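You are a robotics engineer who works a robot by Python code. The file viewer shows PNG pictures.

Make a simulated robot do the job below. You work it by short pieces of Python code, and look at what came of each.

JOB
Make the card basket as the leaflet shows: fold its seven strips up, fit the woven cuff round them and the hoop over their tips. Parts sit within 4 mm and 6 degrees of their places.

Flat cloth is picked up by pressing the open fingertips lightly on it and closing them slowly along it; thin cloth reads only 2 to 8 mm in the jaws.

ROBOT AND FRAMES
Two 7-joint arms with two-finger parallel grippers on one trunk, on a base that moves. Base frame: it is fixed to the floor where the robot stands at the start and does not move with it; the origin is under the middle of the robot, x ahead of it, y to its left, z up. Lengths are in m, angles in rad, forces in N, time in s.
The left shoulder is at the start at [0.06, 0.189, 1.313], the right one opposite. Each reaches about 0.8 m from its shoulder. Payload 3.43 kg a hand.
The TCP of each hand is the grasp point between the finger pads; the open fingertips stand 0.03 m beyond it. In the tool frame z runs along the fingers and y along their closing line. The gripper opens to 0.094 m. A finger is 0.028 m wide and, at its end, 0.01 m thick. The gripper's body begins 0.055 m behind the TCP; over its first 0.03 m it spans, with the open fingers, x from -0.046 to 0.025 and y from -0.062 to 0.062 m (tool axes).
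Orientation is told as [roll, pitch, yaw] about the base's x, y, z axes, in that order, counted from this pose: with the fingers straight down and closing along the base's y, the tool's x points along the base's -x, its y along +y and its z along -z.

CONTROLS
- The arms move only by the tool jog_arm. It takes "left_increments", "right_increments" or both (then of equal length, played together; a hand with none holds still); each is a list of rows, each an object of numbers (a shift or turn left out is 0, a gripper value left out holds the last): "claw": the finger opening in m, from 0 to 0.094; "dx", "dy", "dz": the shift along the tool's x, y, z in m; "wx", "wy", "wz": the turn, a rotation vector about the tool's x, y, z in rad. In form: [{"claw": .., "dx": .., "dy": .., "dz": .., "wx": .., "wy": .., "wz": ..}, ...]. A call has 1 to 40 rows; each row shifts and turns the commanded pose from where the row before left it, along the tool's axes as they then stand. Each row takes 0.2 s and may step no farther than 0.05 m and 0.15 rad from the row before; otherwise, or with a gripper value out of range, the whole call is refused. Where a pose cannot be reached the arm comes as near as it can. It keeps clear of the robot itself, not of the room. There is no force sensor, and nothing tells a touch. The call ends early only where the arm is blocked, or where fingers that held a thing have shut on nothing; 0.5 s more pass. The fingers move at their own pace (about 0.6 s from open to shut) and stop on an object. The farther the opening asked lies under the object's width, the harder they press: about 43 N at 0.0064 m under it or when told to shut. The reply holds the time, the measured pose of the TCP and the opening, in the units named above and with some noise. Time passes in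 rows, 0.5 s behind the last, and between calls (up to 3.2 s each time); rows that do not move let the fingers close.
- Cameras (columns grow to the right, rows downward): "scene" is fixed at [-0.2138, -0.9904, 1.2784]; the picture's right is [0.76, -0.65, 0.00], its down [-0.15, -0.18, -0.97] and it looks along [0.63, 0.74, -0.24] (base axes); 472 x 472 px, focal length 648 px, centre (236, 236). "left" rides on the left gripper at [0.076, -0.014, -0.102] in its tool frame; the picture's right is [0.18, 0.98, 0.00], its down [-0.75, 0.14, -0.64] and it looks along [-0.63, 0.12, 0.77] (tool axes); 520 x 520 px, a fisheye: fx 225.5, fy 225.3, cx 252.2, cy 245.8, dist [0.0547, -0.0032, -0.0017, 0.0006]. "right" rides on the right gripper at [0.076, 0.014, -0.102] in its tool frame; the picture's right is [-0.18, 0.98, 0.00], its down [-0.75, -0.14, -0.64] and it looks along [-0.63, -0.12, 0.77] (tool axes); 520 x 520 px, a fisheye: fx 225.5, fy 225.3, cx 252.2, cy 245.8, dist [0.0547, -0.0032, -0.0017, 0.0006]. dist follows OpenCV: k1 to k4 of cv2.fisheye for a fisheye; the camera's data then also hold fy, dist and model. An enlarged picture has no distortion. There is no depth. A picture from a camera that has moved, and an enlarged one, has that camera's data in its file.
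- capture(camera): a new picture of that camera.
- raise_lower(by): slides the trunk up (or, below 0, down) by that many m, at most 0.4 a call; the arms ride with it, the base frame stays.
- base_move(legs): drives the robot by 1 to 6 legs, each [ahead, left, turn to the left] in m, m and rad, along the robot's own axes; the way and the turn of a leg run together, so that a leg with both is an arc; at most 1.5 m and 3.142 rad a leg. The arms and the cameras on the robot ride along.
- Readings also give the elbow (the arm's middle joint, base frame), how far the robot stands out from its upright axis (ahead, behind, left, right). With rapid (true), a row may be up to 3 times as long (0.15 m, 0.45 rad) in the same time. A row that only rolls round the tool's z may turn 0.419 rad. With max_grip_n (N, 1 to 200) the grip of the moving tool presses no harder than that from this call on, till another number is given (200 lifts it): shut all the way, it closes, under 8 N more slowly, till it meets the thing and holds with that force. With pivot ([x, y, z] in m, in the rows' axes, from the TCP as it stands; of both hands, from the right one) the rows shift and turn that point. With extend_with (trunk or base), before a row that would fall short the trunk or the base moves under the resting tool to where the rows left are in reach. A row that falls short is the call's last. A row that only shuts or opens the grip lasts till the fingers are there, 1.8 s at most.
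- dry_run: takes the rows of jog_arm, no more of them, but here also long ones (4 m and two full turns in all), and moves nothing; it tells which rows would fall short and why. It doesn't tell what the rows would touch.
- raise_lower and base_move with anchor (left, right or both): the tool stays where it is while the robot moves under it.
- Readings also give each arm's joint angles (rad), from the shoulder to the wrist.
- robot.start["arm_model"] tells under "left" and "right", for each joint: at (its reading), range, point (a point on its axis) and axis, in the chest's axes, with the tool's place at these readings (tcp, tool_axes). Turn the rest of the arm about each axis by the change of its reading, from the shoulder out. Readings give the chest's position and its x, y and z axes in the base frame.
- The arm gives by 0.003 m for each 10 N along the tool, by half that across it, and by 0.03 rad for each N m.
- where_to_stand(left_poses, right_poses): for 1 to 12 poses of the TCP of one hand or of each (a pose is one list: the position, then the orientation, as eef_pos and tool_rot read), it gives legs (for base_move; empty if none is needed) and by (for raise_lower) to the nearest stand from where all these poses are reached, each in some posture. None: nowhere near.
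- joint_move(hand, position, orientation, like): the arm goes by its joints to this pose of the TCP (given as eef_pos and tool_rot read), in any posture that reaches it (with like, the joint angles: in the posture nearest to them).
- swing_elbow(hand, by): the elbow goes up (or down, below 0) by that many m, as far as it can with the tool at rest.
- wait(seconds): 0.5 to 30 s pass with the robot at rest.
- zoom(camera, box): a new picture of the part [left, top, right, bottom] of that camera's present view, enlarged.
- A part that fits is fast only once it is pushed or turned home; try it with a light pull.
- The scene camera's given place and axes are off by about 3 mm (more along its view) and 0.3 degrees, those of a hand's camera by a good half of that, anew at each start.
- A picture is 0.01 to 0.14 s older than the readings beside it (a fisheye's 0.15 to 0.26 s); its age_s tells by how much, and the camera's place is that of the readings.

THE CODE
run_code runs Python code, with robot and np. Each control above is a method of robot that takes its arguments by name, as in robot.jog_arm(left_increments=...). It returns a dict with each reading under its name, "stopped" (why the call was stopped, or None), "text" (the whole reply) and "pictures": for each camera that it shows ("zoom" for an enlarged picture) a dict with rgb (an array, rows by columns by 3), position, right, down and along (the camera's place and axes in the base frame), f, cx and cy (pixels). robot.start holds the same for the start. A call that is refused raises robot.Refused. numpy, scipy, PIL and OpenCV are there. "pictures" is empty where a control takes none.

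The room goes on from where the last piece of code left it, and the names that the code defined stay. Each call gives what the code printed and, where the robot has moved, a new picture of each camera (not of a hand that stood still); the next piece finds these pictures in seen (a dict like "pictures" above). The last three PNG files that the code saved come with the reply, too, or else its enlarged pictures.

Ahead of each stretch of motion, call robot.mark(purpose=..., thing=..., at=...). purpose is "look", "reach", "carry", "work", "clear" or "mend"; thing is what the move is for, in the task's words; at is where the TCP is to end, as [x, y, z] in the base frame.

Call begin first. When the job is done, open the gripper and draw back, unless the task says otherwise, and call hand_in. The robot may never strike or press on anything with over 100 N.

Request:
begin()

```text
The code runs in /workdir/runs/start0.
clock: 0.0
left_eef_pos: [0.4688, 0.2825, 1.1158]
left_tool_rot: [0.0, 0.0, -0.001]
left_gripper_width: 0.094
left_joint angles: [0.229, 0.646, 0.168, 1.717, 0.0, 0.611, -0.229]
left_elbow: [0.2904, 0.242, 1.5254]
right_eef_pos: [0.3401, -0.4129, 1.1625]
right_tool_rot: [0.001, 0.003, 0.0]
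right_gripper_width: 0.0937
right_joint angles: [0.677, 0.312, 0.34, 1.876, 0.0, 0.614, -0.677]
right_elbow: [0.1938, -0.2943, 1.5677]
trunk travel left (down, up): [-0.885, 0.105]
robot x, y, heading: [-0.0007, 0.0039, 0.0]
stands out: [0.519, 0.23, 0.345, 0.475]
chest position: [0.0025, -0.0009, 1.3127]
chest axes: [[1.0, 0.0, -0.0016], [0.0, 1.0, 0.0003], [0.0016, -0.0003, 1.0]]
at 0 s; pictures: scene, right, left
```

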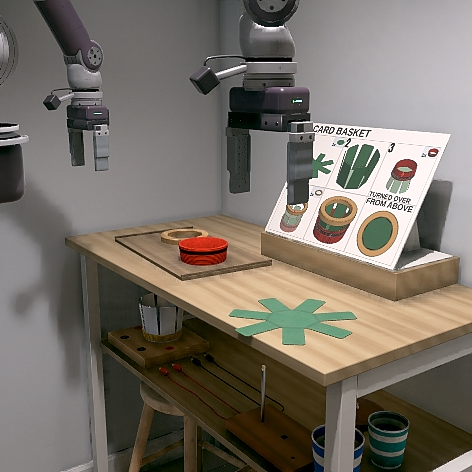

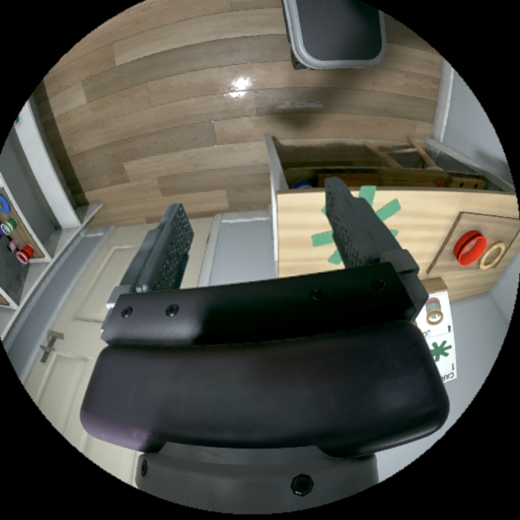

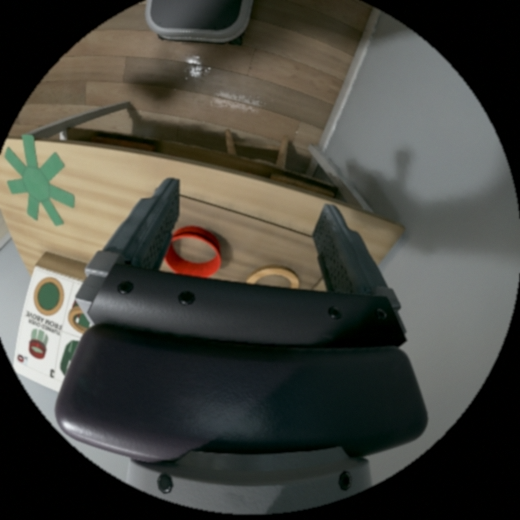

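```python
from PIL import Image
def save(p,name,scale=1):
    im=Image.fromarray(np.array(p['rgb']).astype(np.uint8))
    if scale!=1: im=im.resize((int(im.width*scale),int(im.height*scale)),Image.LANCZOS)
    im.save(name); 
z1=robot.zoom(camera='scene',box=[262,110,452,300])['pictures']['zoom']
z2=robot.zoom(camera='scene',box=[150,205,240,295])['pictures']['zoom']
z3=robot.zoom(camera='scene',box=[220,250,365,395])['pictures']['zoom']
print(z1['rgb'].shape,{k:v for k,v in z1.items() if k!='rgb'})
print(robot.start.keys())
print(robot.start['arm_model'])
print(robot.start['text'] if 'text' in robot.start else '')
save(z1,'a.png',2);save(z2,'b.png',2);save(z3,'c.png',2)
```

```text
(472, 472, 3) {'position': array([-0.2138, -0.9904,  1.2784]), 'right': array([ 0.7599, -0.65  ,  0.    ]), 'down': array([-0.155 , -0.1812, -0.9712]), 'along': array([ 0.6313,  0.738 , -0.2384]), 'f': 1610.8, 'cx': -64.6, 'cy': 313.0, 'age_s': 0.015}
dict_keys(['stopped', 'text', 'clock', 'left_eef_pos', 'left_tool_rot', 'left_gripper_width', 'left_joint angles', 'left_elbow', 'right_eef_pos', 'right_tool_rot', 'right_gripper_width', 'right_joint angles', 'right_elbow', 'trunk travel left (down, up)', 'robot x, y, heading', 'stands out', 'chest position', 'chest axes', 'pictures', 'arm_model'])
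{'left': {'at': [0.22846, 0.64595, 0.16668, 1.7181, 0.00017, 0.61017, -0.22864], 'range': [[-2.25147, 2.25147], [-0.31416, 2.70526], [-0.45379, 1.65806], [0.03491, 2.56563], [-2.86234, 2.86234], [-2.00713, 0.95993], [-3.00197, 3.00197]], 'point': [[0.0581, 0.1892, -0.0996], [0.0579, 0.1893, 0.0004], [0.1508, 0.211, 0.1273], [0.2862, 0.2425, 0.2115], [0.3623, 0.2601, 0.1606], [0.4653, 0.284, 0.0101], [0.4654, 0.284, -0.0599]], 'axis': [[-0.0016, 0.0003, 1.0], [-0.2264, 0.974, -0.0007], [-0.2264, 0.974, -0.0007], [-0.2264, 0.974, -0.0007], [-0.5599, -0.1296, 0.8184], [-0.2266, 0.974, -0.0008], [-0.0021, 0.0003, 1.0]], 'slides': [False, False, False, False, False, False, False], 'tcp': [0.4657, 0.2839, -0.1949], 'tool_axes': [[-1.0, 0.0001, -0.0021], [0.0001, 1.0, -0.0003], [0.0021, -0.0003, -1.0]]}, 'right': {'at': [0.67719, 0.31172, 0.33964, 1.8764, 0.00052, 0.61348, -0.67771], 'range': [[-2.25147, 2.25147], [-0.31416, 2.70526], [-0.45379, 1.65806], [0.03491, 2.56563], [-2.86234, 2.86234], [-2.00713, 0.95993], [-3.00197, 3.00197]], 'point': [[0.0581, -0.1884, -0.0994], [0.0579, -0.1884, 0.0006], [0.0956, -0.2188, 0.1517], [0.192, -0.2964, 0.2571], [0.253, -0.3454, 0.2065], [0.3358, -0.4118, 0.0563], [0.3359, -0.4119, -0.0137]], 'axis': [[0.0016, -0.0003, -1.0], [0.6266, 0.7794, 0.0007], [0.6266, 0.7794, 0.0007], [0.6266, 0.7794, 0.0007], [0.4502, -0.3612, -0.8166], [0.6269, 0.7791, 0.0011], [0.002, -0.0003, -1.0]], 'slides': [False, False, False, False, False, False, False], 'tcp': [0.3362, -0.4119, -0.1487], 'tool_axes': [[-1.0, -0.0001, -0.002], [-0.0001, 1.0, -0.0003], [0.002, -0.0003, -1.0]]}}
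clock: 0.0
left_eef_pos: [0.4688, 0.2825, 1.1158]
left_tool_rot: [0.0, 0.0, -0.001]
left_gripper_width: 0.094
left_joint angles: [0.229, 0.646, 0.168, 1.717, 0.0, 0.611, -0.229]
left_elbow: [0.2904, 0.242, 1.5254]
right_eef_pos: [0.3401, -0.4129, 1.1625]
right_tool_rot: [0.001, 0.003, 0.0]
right_gripper_width: 0.0937
right_joint angles: [0.677, 0.312, 0.34, 1.876, 0.0, 0.614, -0.677]
right_elbow: [0.1938, -0.2943, 1.5677]
trunk travel left (down, up): [-0.885, 0.105]
robot x, y, heading: [-0.0007, 0.0039, 0.0]
stands out: [0.519, 0.23, 0.345, 0.475]
chest position: [0.0025, -0.0009, 1.3127]
chest axes: [[1.0, 0.0, -0.0016], [0.0, 1.0, 0.0003], [0.0016, -0.0003, 1.0]]
at 0 s; pictures: a.png, b.png, c.png
```

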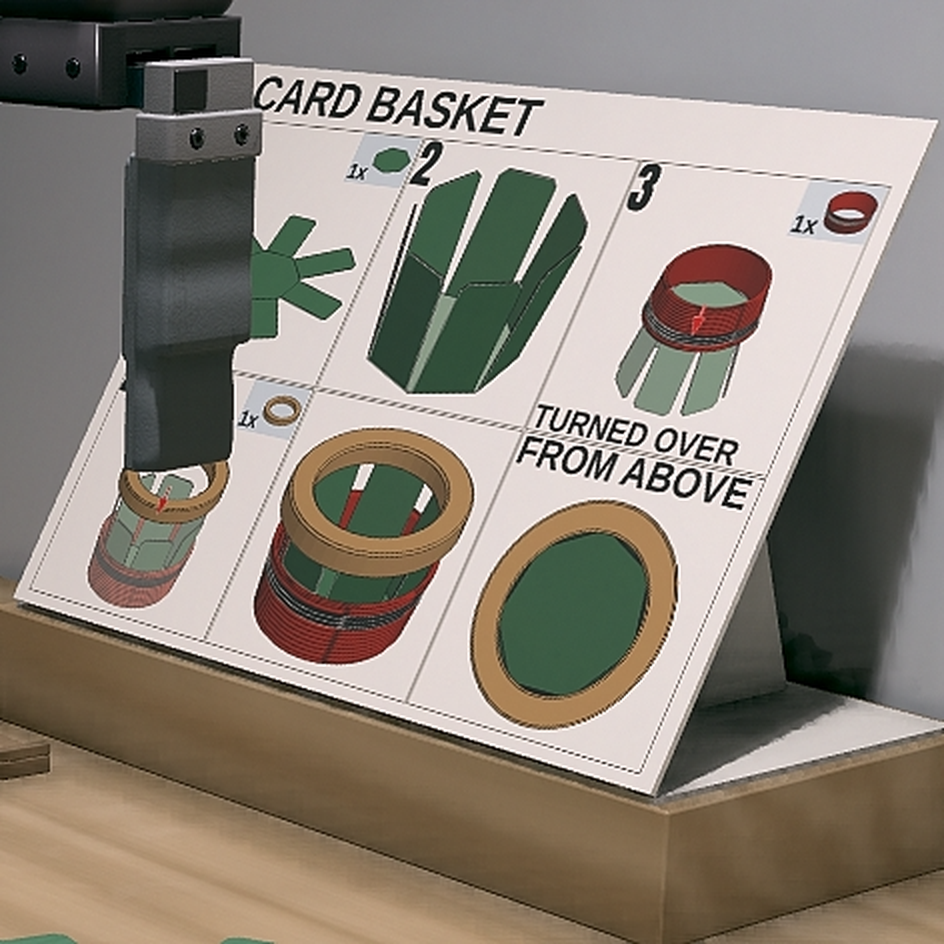

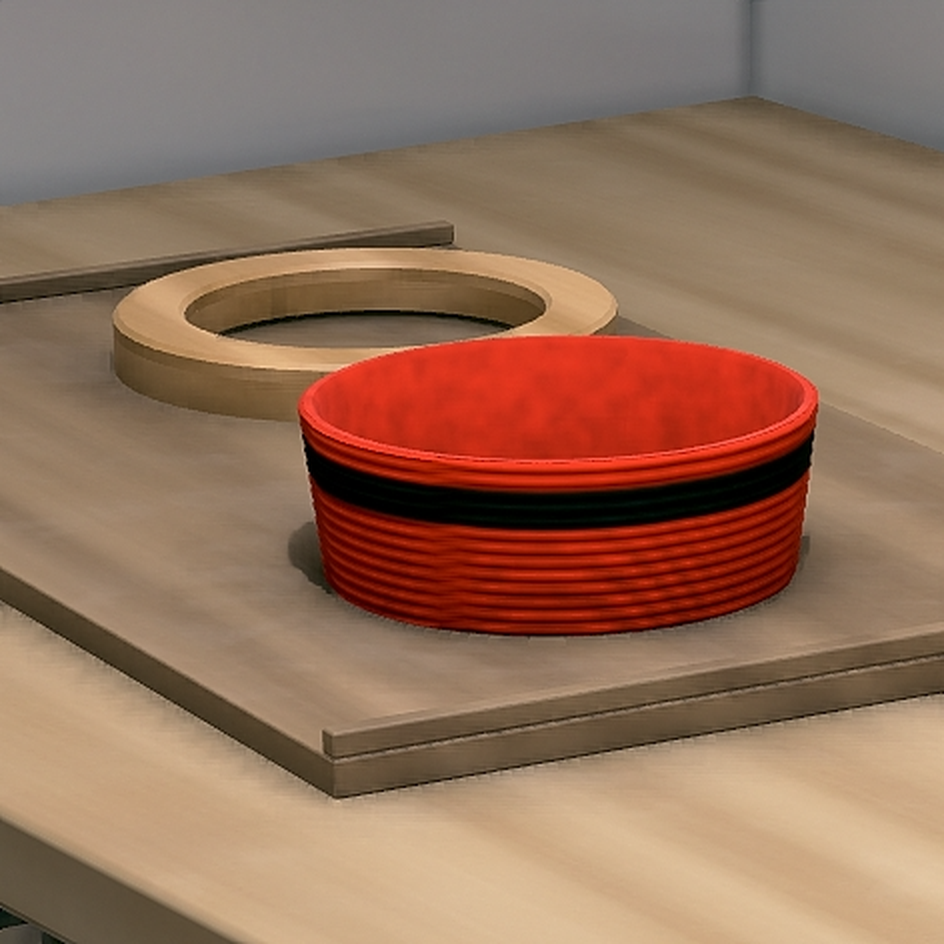

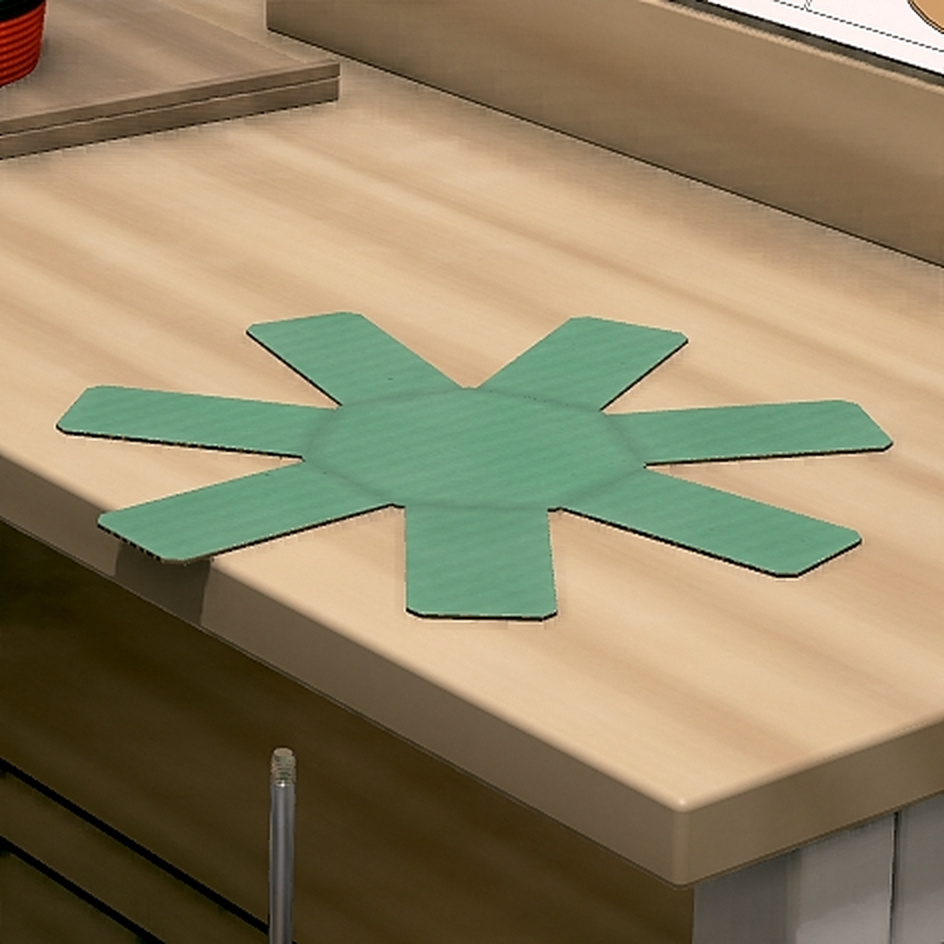

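```python
za=robot.zoom(camera='scene',box=[305,185,385,265])['pictures']['zoom']
zb=robot.zoom(camera='scene',box=[262,175,342,255])['pictures']['zoom']
zc=robot.zoom(camera='scene',box=[365,135,445,215])['pictures']['zoom']
save(za,'a.png',2);save(zb,'b.png',2);save(zc,'c.png',2)
```

```text
at 0 s; pictures: a.png, b.png, c.png
```

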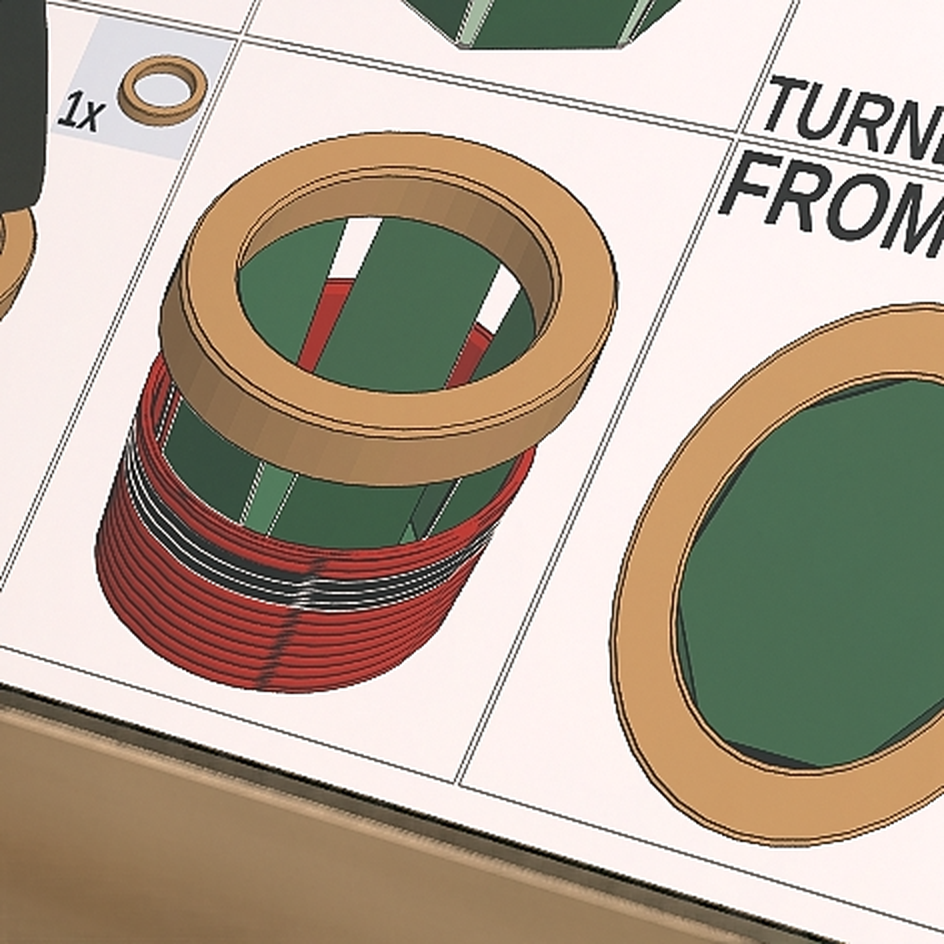

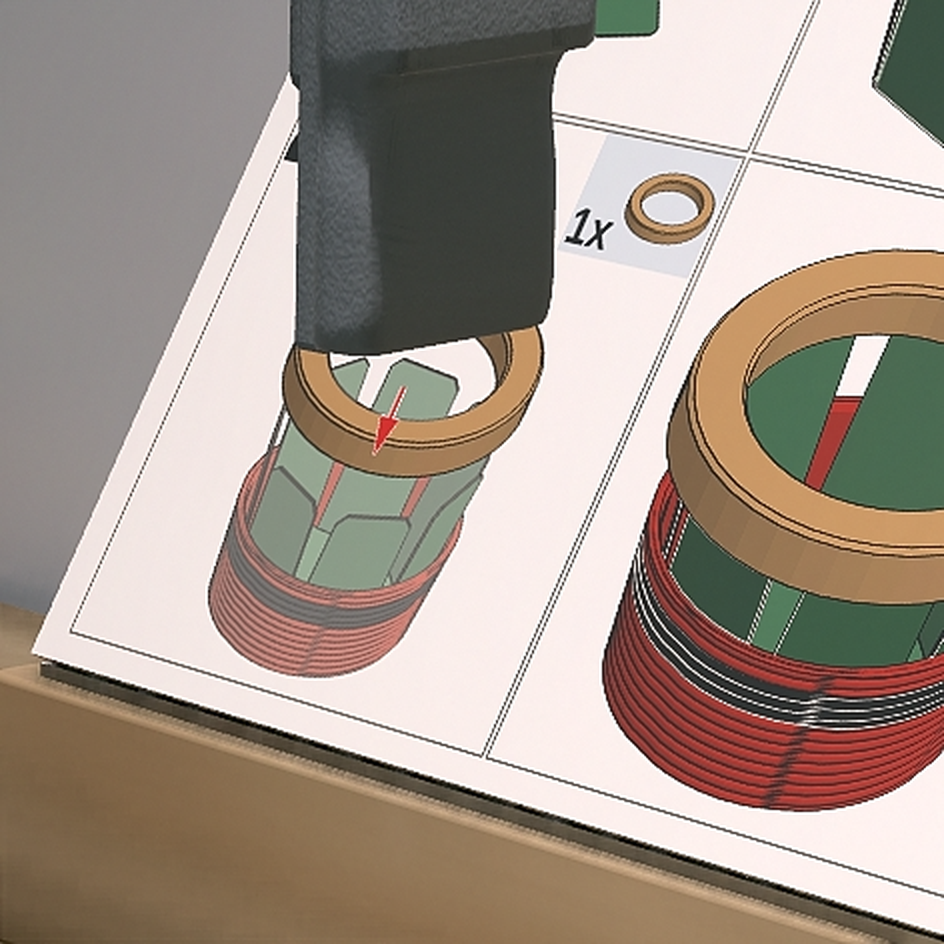

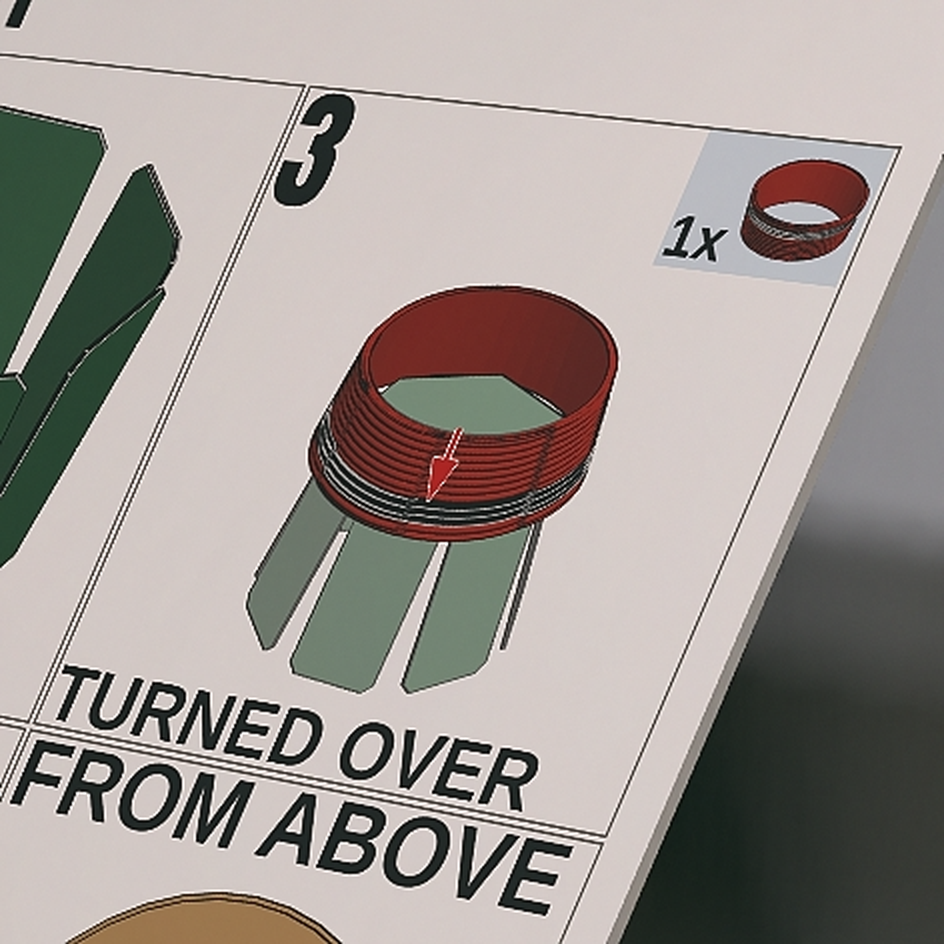

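```python
zl1=robot.zoom(camera='left',box=[150,195,310,355])['pictures']['zoom']
zl2=robot.zoom(camera='left',box=[0,125,110,235])['pictures']['zoom']
zr1=robot.zoom(camera='right',box=[430,200,520,290])['pictures']['zoom']
save(zl1,'a.png',2);save(zl2,'b.png',2);save(zr1,'c.png',2)
for z in (zl1,zl2,zr1): print(z['rgb'].shape,{k:v for k,v in z.items() if k!='rgb'})
for c in ('left','right','scene'): print({k:v for k,v in robot.start['pictures'][c].items() if k!='rgb'})
```

```text
(520, 520, 3) {'position': array([0.3928, 0.269 , 1.2199]), 'right': array([-0.1839,  0.9829,  0.0017]), 'down': array([0.7538, 0.1399, 0.642 ]), 'along': array([ 0.6308,  0.1194, -0.7667]), 'f': 651.5, 'cx': 337.4, 'cy': 158.4, 'age_s': 0.203}
(520, 520, 3) {'position': array([0.3928, 0.269 , 1.2199]), 'right': array([-0.1839,  0.9829,  0.0017]), 'down': array([0.7538, 0.1399, 0.642 ]), 'along': array([ 0.6308,  0.1194, -0.7667]), 'f': 248.8, 'cx': 533.3, 'cy': 533.3, 'age_s': 0.203}
(520, 520, 3) {'position': array([ 0.264 , -0.3991,  1.2645]), 'right': array([ 1.840e-01,  9.829e-01, -4.000e-04]), 'down': array([ 0.754 , -0.1409,  0.6417]), 'along': array([ 0.6306, -0.1183, -0.767 ]), 'f': 121.2, 'cx': 259.8, 'cy': 259.8, 'age_s': 0.202}
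{'position': array([0.3928, 0.269 , 1.2199]), 'right': array([-0.1839,  0.9829,  0.0017]), 'down': array([0.7538, 0.1399, 0.642 ]), 'along': array([ 0.6308,  0.1194, -0.7667]), 'f': 225.5, 'cx': 252.2, 'cy': 245.8, 'fy': 225.3, 'dist': array([ 0.0547, -0.0032, -0.0017,  0.0006]), 'model': 'fisheye', 'age_s': 0.203}
{'position': array([ 0.264 , -0.3991,  1.2645]), 'right': array([ 1.840e-01,  9.829e-01, -4.000e-04]), 'down': array([ 0.754 , -0.1409,  0.6417]), 'along': array([ 0.6306, -0.1183, -0.767 ]), 'f': 225.5, 'cx': 252.2, 'cy': 245.8, 'fy': 225.3, 'dist': array([ 0.0547, -0.0032, -0.0017,  0.0006]), 'model': 'fisheye', 'age_s': 0.202}
{'position': array([-0.2138, -0.9904,  1.2784]), 'right': array([ 0.7599, -0.65  ,  0.    ]), 'down': array([-0.155 , -0.1812, -0.9712]), 'along': array([ 0.6313,  0.738 , -0.2384]), 'f': 648.4, 'cx': 236.0, 'cy': 236.0, 'age_s': 0.015}
at 0 s; pictures: a.png, b.png, c.png
```

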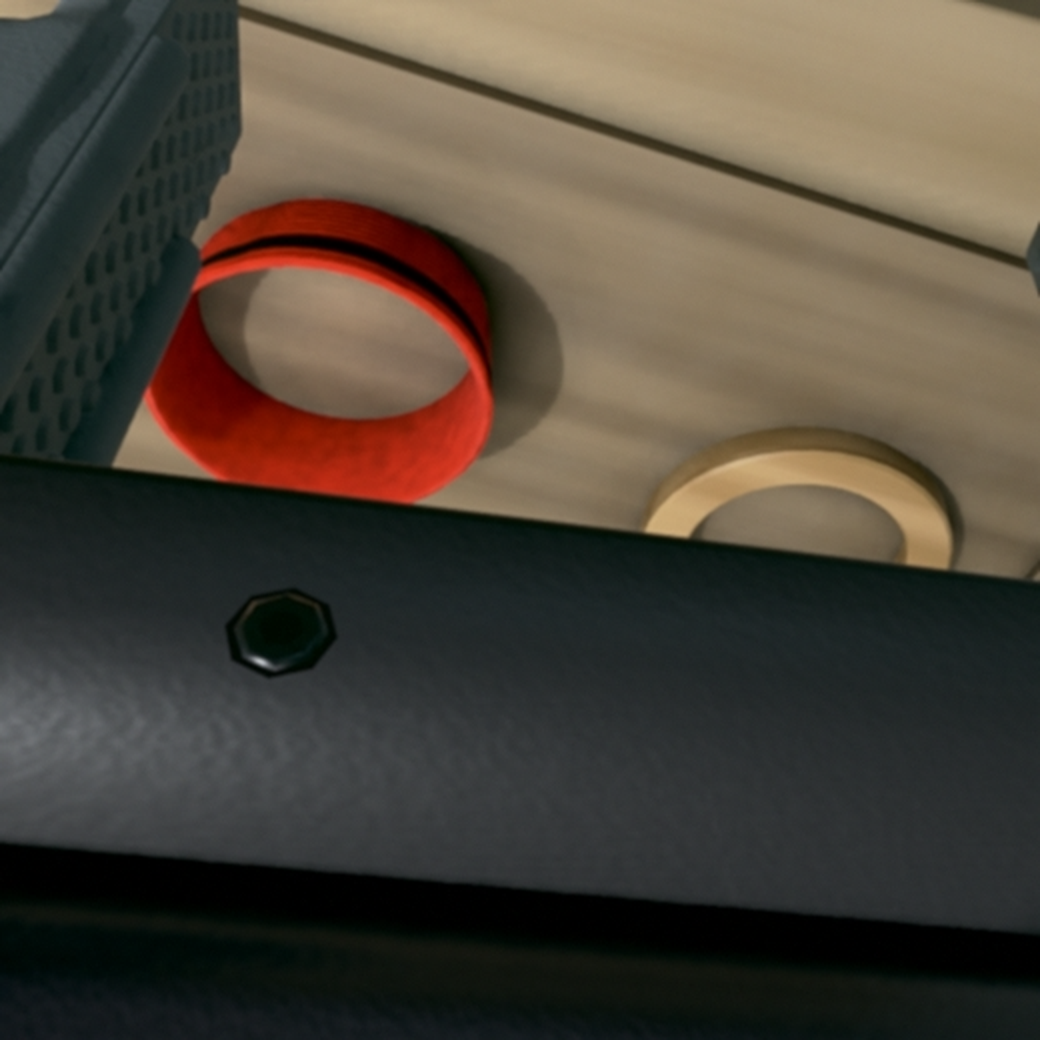

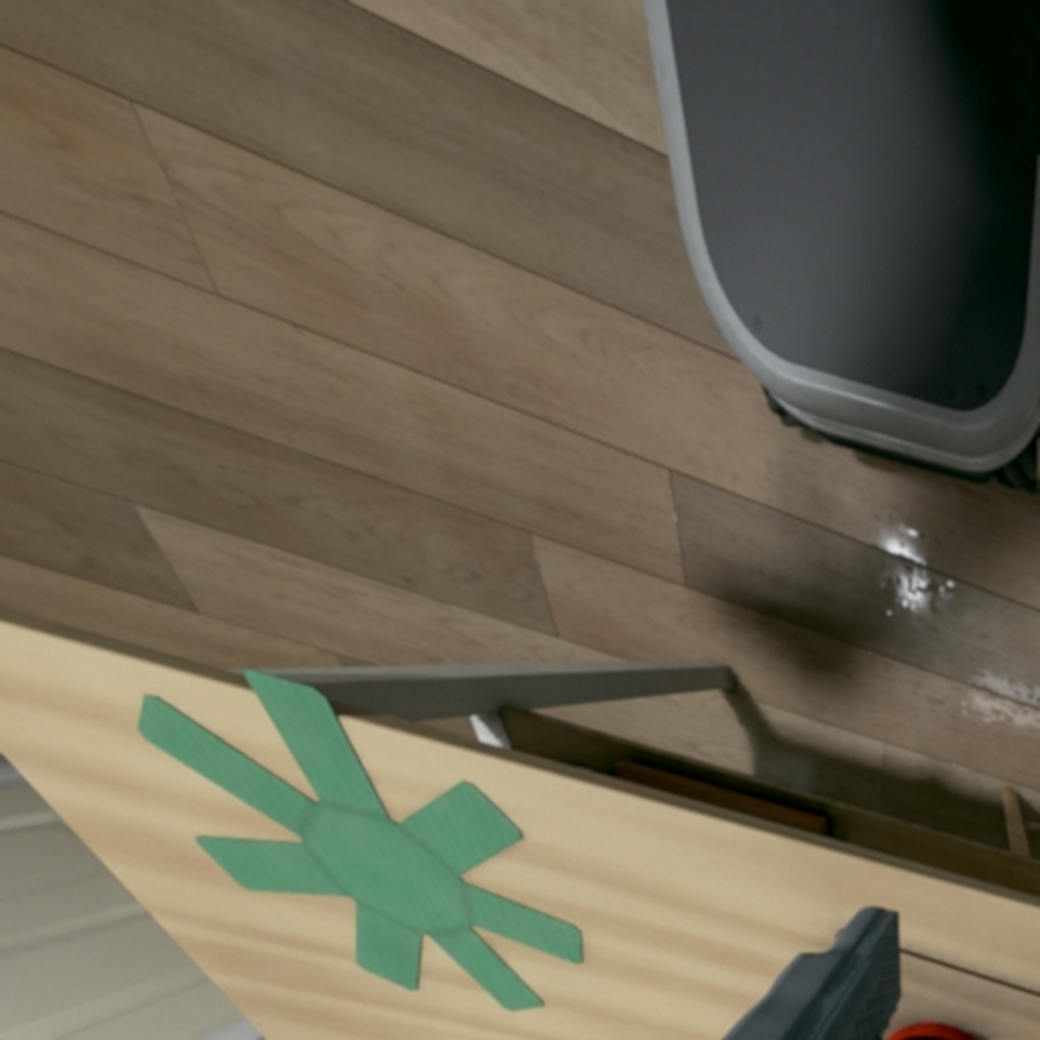

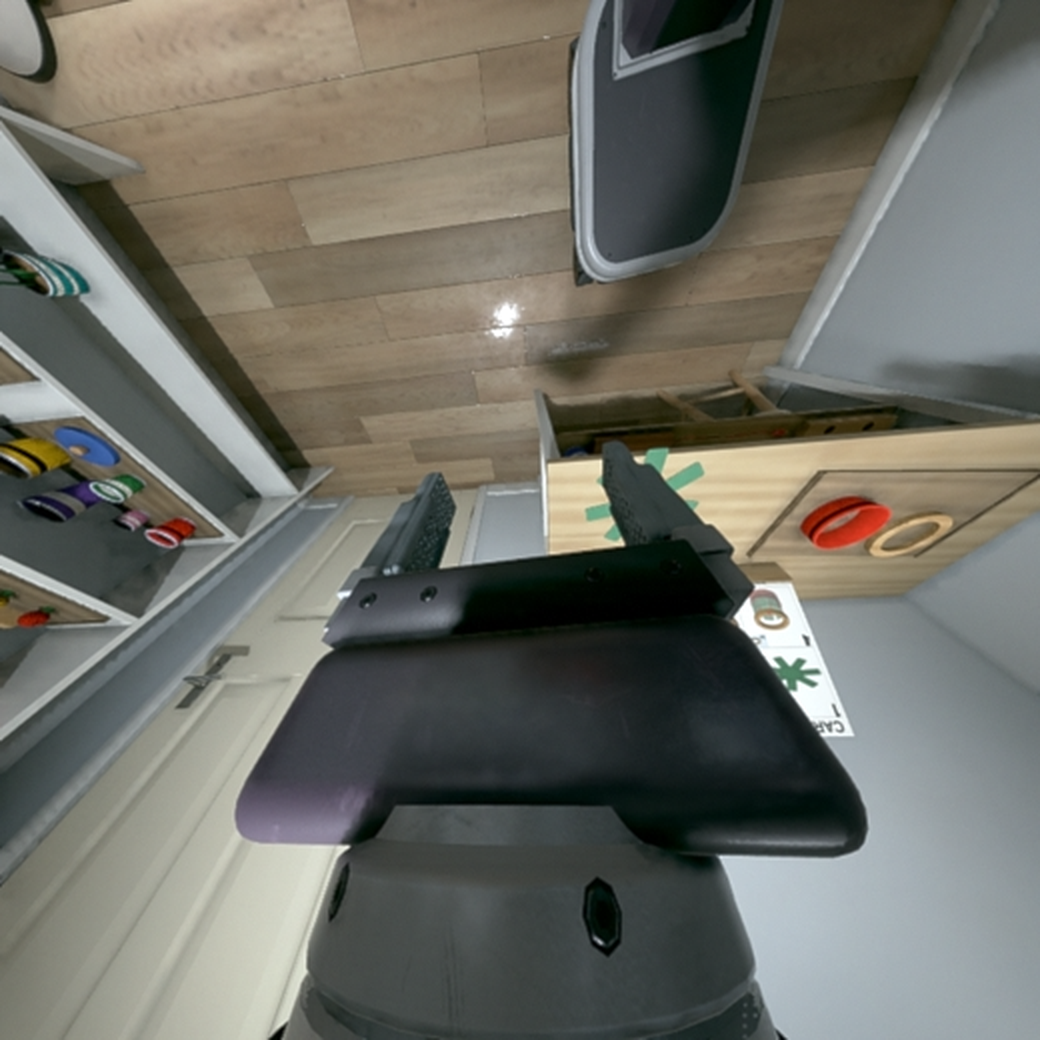

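```python
import cv2
from scipy.optimize import least_squares
from scipy.spatial.transform import Rotation as Rot
def ray(p,u,v):
    u=np.asarray(u,float);v=np.asarray(v,float)
    if p.get('model')=='fisheye':
        K=np.array([[p['f'],0,p['cx']],[0,p['fy'],p['cy']],[0,0,1]])
        xd=(u-p['cx'])/p['f'];yd=(v-p['cy'])/p['fy']
        td=np.hypot(xd,yd);t=td.copy();k=p['dist']
        for i in range(20):
            t=td/(1+k[0]*t**2+k[1]*t**4+k[2]*t**6+k[3]*t**8)
        s=np.sin(t)/np.maximum(td,1e-9)
        x,y,z=xd*s,yd*s,np.cos(t)
    else:
        x=(u-p['cx'])/p['f'];y=(v-p['cy'])/p['f'];z=np.ones_like(x)
    d=x[...,None]*p['right']+y[...,None]*p['down']+z[...,None]*p['along']
    return d/np.linalg.norm(d,axis=-1,keepdims=True)
def proj(p,X):
    X=np.asarray(X,float)-p['position']
    x=X@p['right'];y=X@p['down'];z=X@p['along']
    if p.get('model')=='fisheye':
        r=np.hypot(x,y);t=np.arctan2(r,z);k=p['dist']
        td=t*(1+k[0]*t**2+k[1]*t**4+k[2]*t**6+k[3]*t**8)
        return np.stack([p['cx']+p['f']*td*x/r,p['cy']+p['fy']*td*y/r],-1)
    return np.stack([p['cx']+p['f']*x/z,p['cy']+p['f']*y/z],-1)
def onz(p,u,v,z):
    d=ray(p,u,v);return p['position']+d*((z-p['position'][2])/d[...,2])[...,None]
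def tri(obs):
    A=np.zeros((3,3));b=np.zeros(3)
    for p,u,v in obs:
        d=ray(p,u,v);M=np.eye(3)-np.outer(d,d);A+=M;b+=M@p['position']
    X=np.linalg.solve(A,b)
    return X,[np.linalg.norm(np.cross(X-p['position'],ray(p,u,v))) for p,u,v in obs]
np.set_printoptions(precision=4,suppress=True,linewidth=160)
print(tri([(z3,474/2,447/2),(zl2,387/2,868/2)]))
def greenmask(p):
    r=p['rgb'].astype(int)
    return ((r[...,1]-r[...,0])>20)&((r[...,1]-r[...,2])>8)
def contour(p,mask=None):
    m=(greenmask(p) if mask is None else mask).astype(np.uint8)
    cs,_=cv2.findContours(m,cv2.RETR_EXTERNAL,cv2.CHAIN_APPROX_NONE)
    c=max(cs,key=cv2.contourArea)[:,0,:].astype(float)+0.5
    return c
c1=contour(z3);c2=contour(zl2)
def starpoly(cx,cy,th,a,w,R,ch=0.003):
    P=[]
    for i in range(7):
        t=th+i*2*np.pi/7;e=np.array([np.cos(t),np.sin(t)]);n=np.array([-e[1],e[0]])
        h=a*np.tan(np.pi/7)
        for (r,s) in [(a,-h),(a,-w/2),(R-ch,-w/2),(R,-w/2+ch),(R,w/2-ch),(R-ch,w/2),(a,w/2)]:
            P.append(np.array([cx,cy])+r*e+s*n)
    return np.array(P)
def dpoly(pts,P):
    A=P;B=np.roll(P,-1,0);AB=B-A
    t=np.clip(((pts[:,None]-A)*AB).sum(-1)/np.maximum((AB**2).sum(-1),1e-12),0,1)
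    return np.linalg.norm(pts[:,None]-(A+t[...,None]*AB),axis=-1).min(1)
def res(x):
    P=starpoly(x[0],x[1],*x[3:7]);P3=np.c_[P,np.full(len(P),x[2])]
    return np.r_[dpoly(c1,proj(z3,P3)),dpoly(c2,proj(zl2,P3))]
X0=tri([(z3,474/2,447/2),(zl2,387/2,868/2)])[0]
best=None
for th in np.linspace(0,2*np.pi/7,5):
    s=least_squares(res,[*X0,np.pi+th-0.4,0.04,0.034,0.105],loss='soft_l1',x_scale=[.01,.01,.01,.1,.01,.01,.01])
    if best is None or s.cost<best.cost:best=s
print(best.x,best.cost,np.sqrt(np.mean(res(best.x)**2)))
blank=best.x
zt=blank[2]
print('edge',onz(z3,np.array([0,300,680,940])/2,np.array([455,607,806,718])/2,zt-0.001))
print('edge left cam',onz(zl2,np.array([0,500,1000])/2,np.array([622,753,893])/2,zt-0.001))
```

```text
(array([ 0.6042, -0.1984,  0.8434]), [np.float64(0.0018786652780290525), np.float64(0.0018786652780288515)])
[ 0.6025 -0.1984  0.8422  3.0458  0.0109  0.0375  0.1187] 2769.4359466145943 2.533605896275762
edge [[ 0.4977 -0.113   0.8412]
 [ 0.4884 -0.2477  0.8412]
 [ 0.4762 -0.39    0.8412]
 [ 0.5606 -0.3987  0.8412]]
edge left cam [[ 0.4918 -0.3262  0.8412]
 [ 0.5107 -0.0822  0.8412]
 [ 0.5428  0.2457  0.8412]]
at 0 s; pictures: none, as the robot has not moved
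```

```python
def subcontour(p,field,level,up=4):
    f=cv2.resize(field.astype(np.float32),None,fx=up,fy=up,interpolation=cv2.INTER_CUBIC)
    cs,_=cv2.findContours((f>level).astype(np.uint8),cv2.RETR_EXTERNAL,cv2.CHAIN_APPROX_NONE)
    c=max(cs,key=cv2.contourArea)[::3,0,:].astype(float)
    return (c+0.5)/up
def gfield(p):
    r=p['rgb'].astype(float);return r[...,1]-r[...,0]
c1=subcontour(z3,gfield(z3),12);c2=subcontour(zl2,gfield(zl2),12)
def res(x):
    P=starpoly(x[0],x[1],x[3],x[4],min(x[5],2*x[4]*np.tan(np.pi/7)),x[6]);P3=np.c_[P,np.full(len(P),x[2])]
    return np.r_[dpoly(c1,proj(z3,P3)),dpoly(c2,proj(zl2,P3)+x[7:9]),x[7:9]*0.3]
s=least_squares(res,[0.603,-0.1984,0.842,3.05,0.04,0.035,0.115,0,0],loss='soft_l1',x_scale=[.01,.01,.01,.1,.01,.01,.01,1,1])
print(s.x,s.cost,np.sqrt(np.mean(res(s.x)**2)))
blank=s.x
def overlay(p,curves,name,scale=2,closed=True):
    im=cv2.resize(np.ascontiguousarray(p['rgb']).astype(np.uint8),None,fx=scale,fy=scale,interpolation=cv2.INTER_CUBIC)
    cols=[(0,0,255),(255,0,255),(0,255,255),(255,255,0),(255,255,255),(0,255,0)]
    for i,C in enumerate(curves):
        uv=proj(p,C)*scale-0.5
        cv2.polylines(im,[np.round(uv*16).astype(np.int32)],closed,cols[i%6],1,cv2.LINE_AA,4)
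    Image.fromarray(im).save(name)
x=blank;P=starpoly(x[0],x[1],*x[3:7]);P3=np.c_[P,np.full(len(P),x[2])]
overlay(z3,[P3],'a.png');overlay(zl2,[P3],'b.png')
zr2=robot.zoom(camera='right',box=[300,170,410,280])['pictures']['zoom']
overlay(zr2,[P3],'c.png')
```

```text
[ 0.6055 -0.1948  0.8403  3.0449  0.0404  0.0394  0.1199 -4.2053  3.8739] 229.79464081443126 0.4001926657683992
at 0 s; pictures: a.png, b.png, c.png
```

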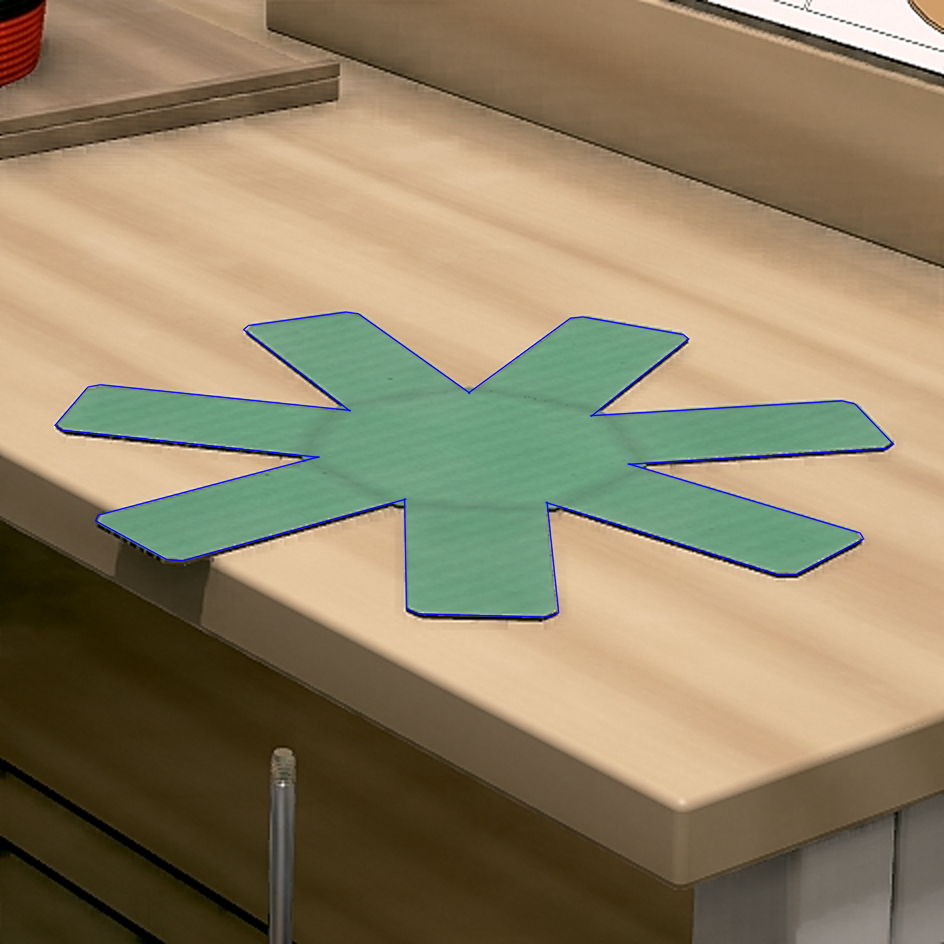

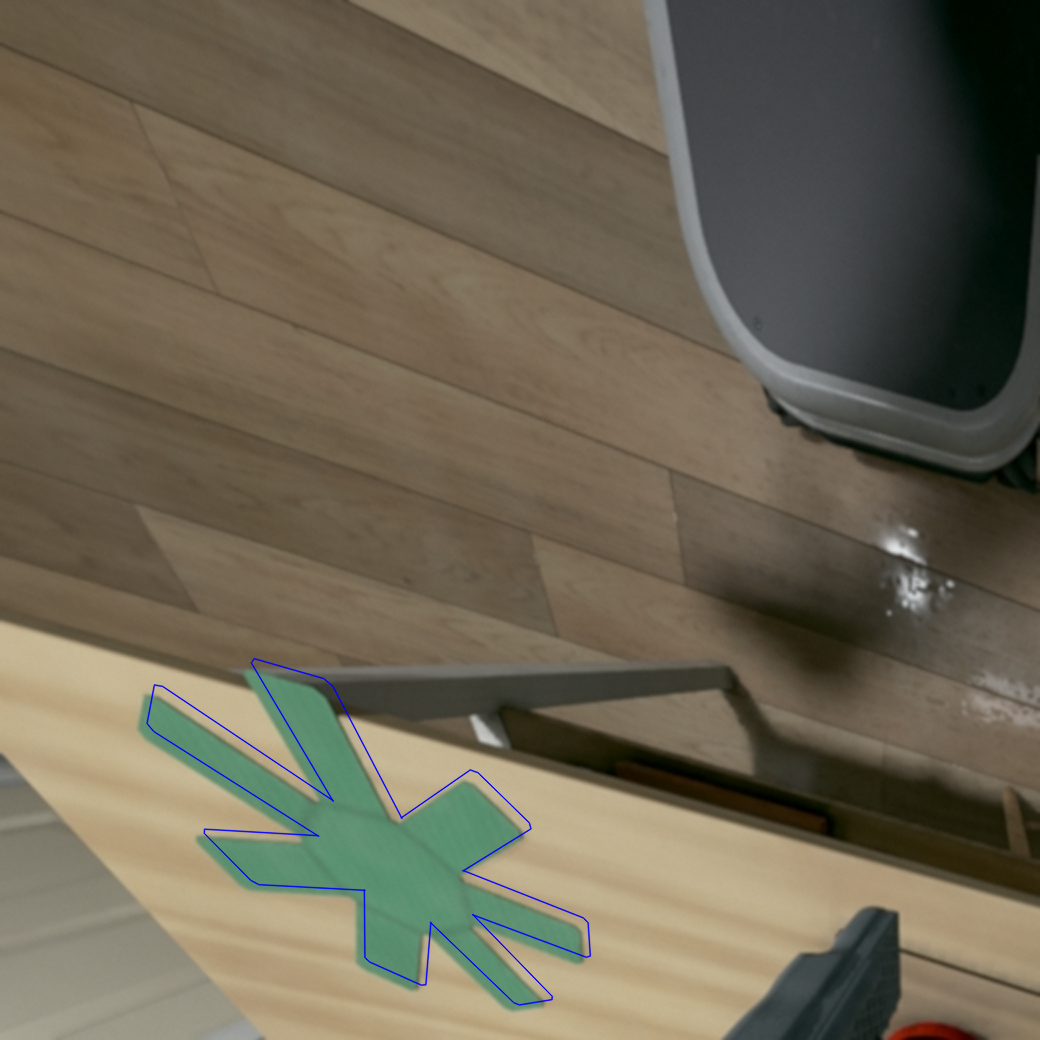

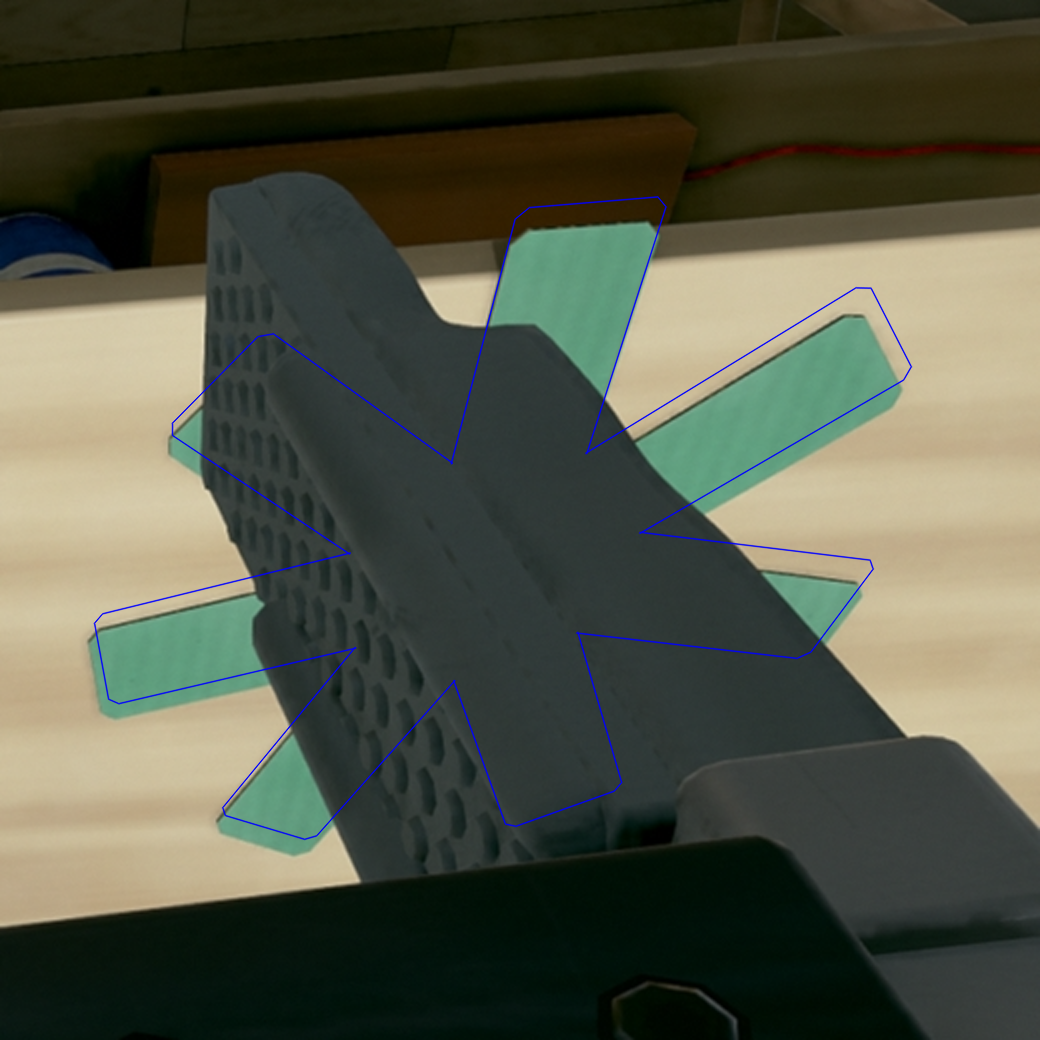

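```python
zgr=robot.zoom(camera='scene',box=[215,105,325,215])['pictures']['zoom']
zgl=robot.zoom(camera='scene',box=[48,98,128,178])['pictures']['zoom']
R0=np.diag([-1.,1,-1])
def toolR(rpy): return Rot.from_euler('xyz',rpy).as_matrix()@R0
def rpyof(R): return Rot.from_matrix(R@R0.T).as_euler('xyz')
st=robot.start
def fingerboxes(pos,R,w):
    out=[]
    for s in (1,-1):
        out.append(np.array(pos)+np.array([[-.014,s*w/2,.03],[.014,s*w/2,.03],[.014,s*(w/2+.01),.03],[-.014,s*(w/2+.01),.03]])@R.T)
    return out
overlay(zgr,fingerboxes(st['right_eef_pos'],toolR(st['right_tool_rot']),.094),'a.png')
overlay(zgl,fingerboxes(st['left_eef_pos'],toolR(st['left_tool_rot']),.094),'b.png')
zw=robot.zoom(camera='scene',box=[140,0,360,220])['pictures']['zoom'];save(zw,'c.png',2)
r=robot.capture(camera='left');print(r.keys());print(r['text'])
```

```text
dict_keys(['stopped', 'text', 'taken', 'pictures'])
taken
at 0 s; pictures: a.png, b.png, c.png
```

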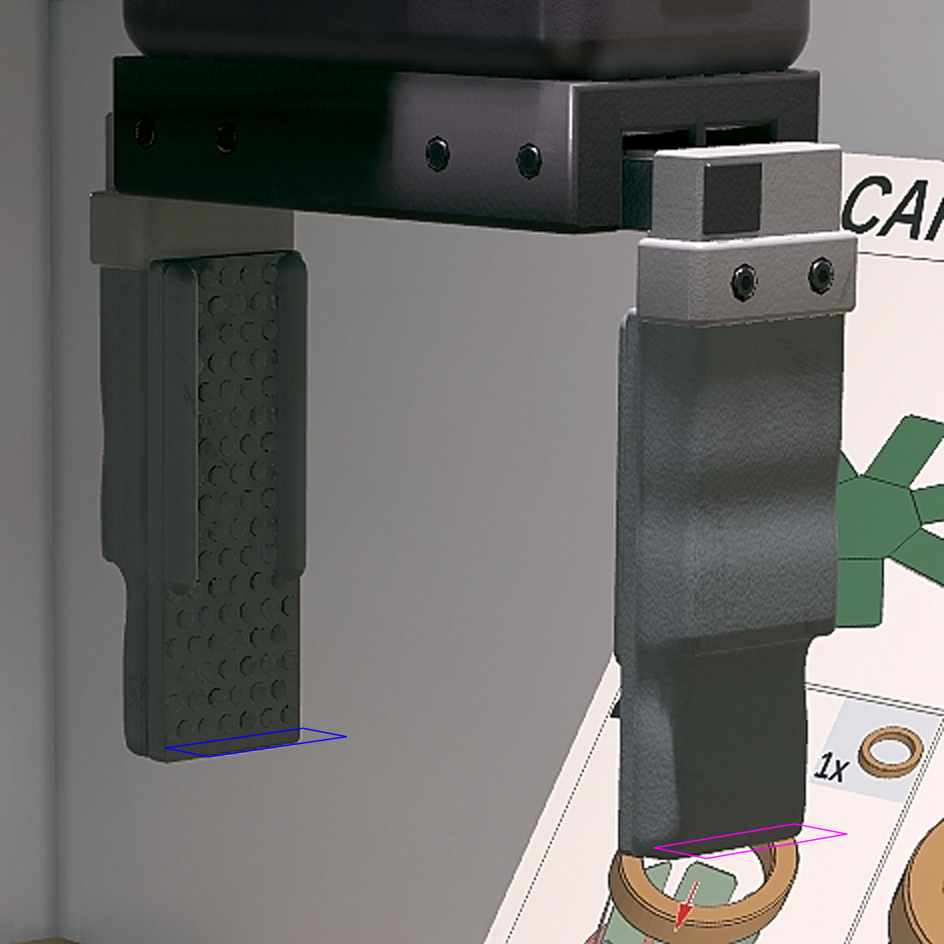

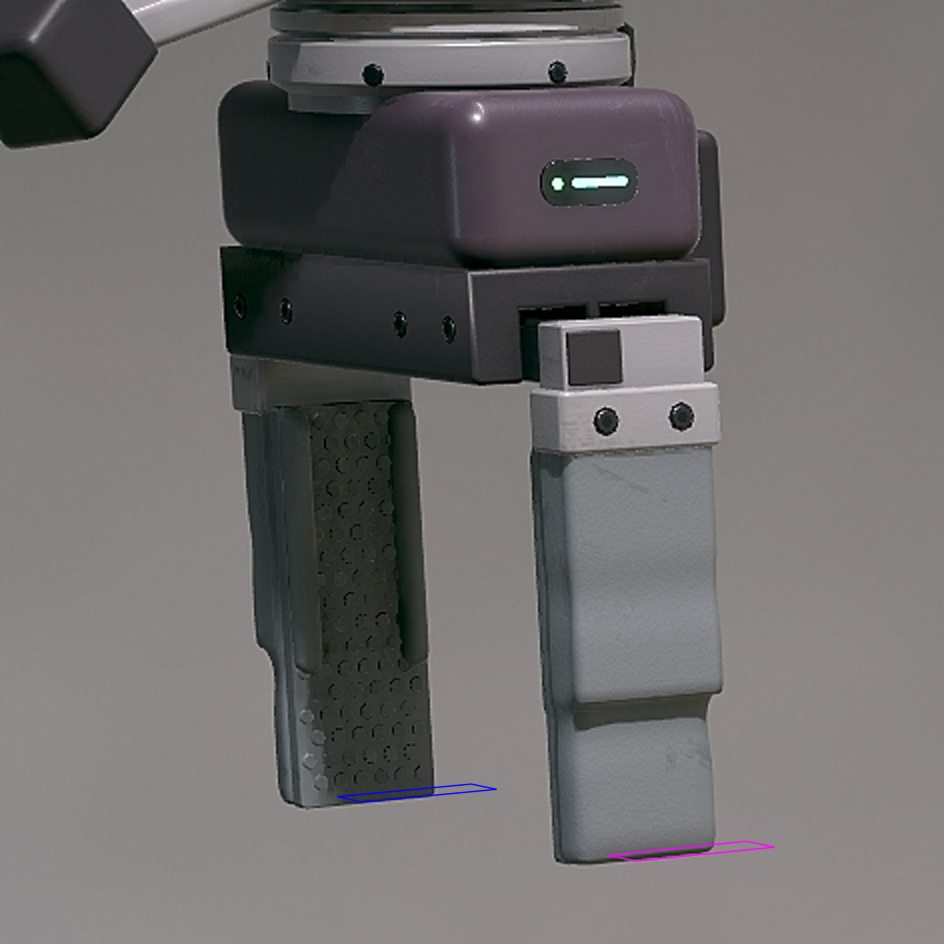

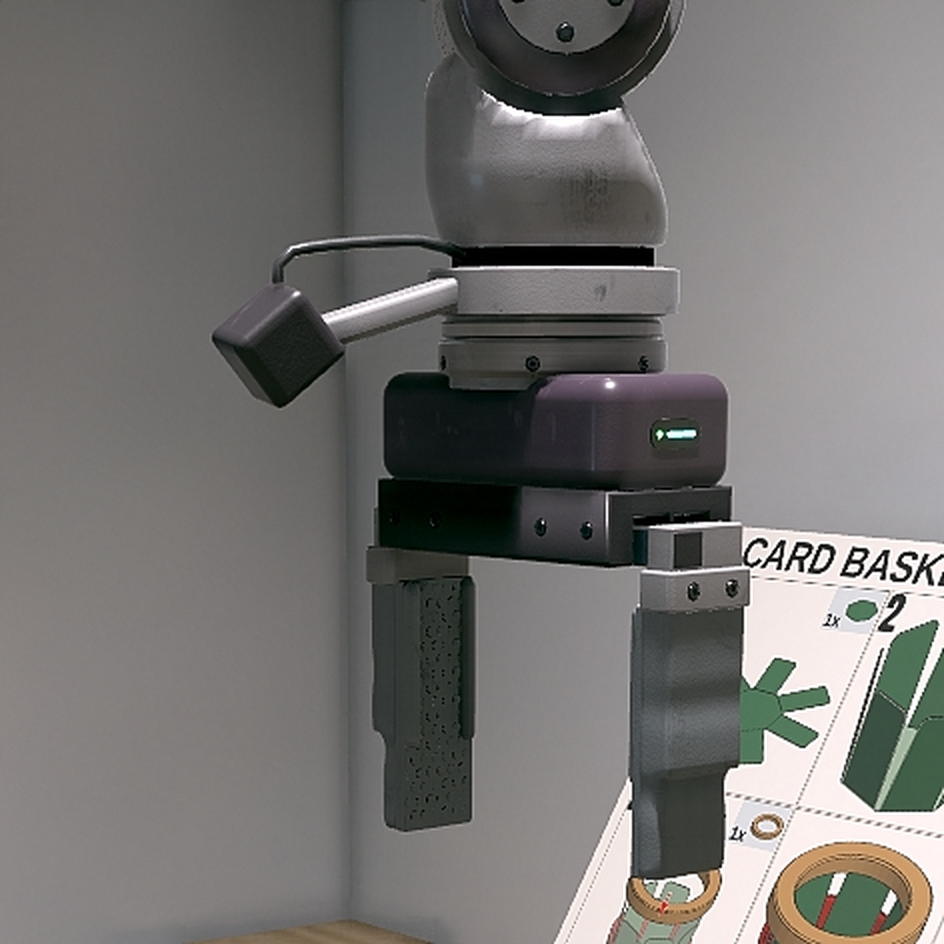

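```python
zc1=robot.zoom(camera='scene',box=[155,208,233,286])['pictures']['zoom']
zr3=robot.zoom(camera='right',box=[445,220,510,285])['pictures']['zoom']
print({k:v for k,v in zr3.items() if k!='rgb'})
zl3=robot.zoom(camera='left',box=[150,205,240,295])['pictures']['zoom']
save(zc1,'a.png',2);save(zr3,'b.png',2);save(zl3,'c.png',2)
```

```text
{'position': array([ 0.264 , -0.3991,  1.2645]), 'right': array([ 0.184 ,  0.9829, -0.0004]), 'down': array([ 0.754 , -0.1409,  0.6417]), 'along': array([ 0.6306, -0.1183, -0.767 ]), 'f': 634.5, 'cx': -688.5, 'cy': 227.9, 'age_s': 0.202}
at 0 s; pictures: a.png, b.png, c.png
```

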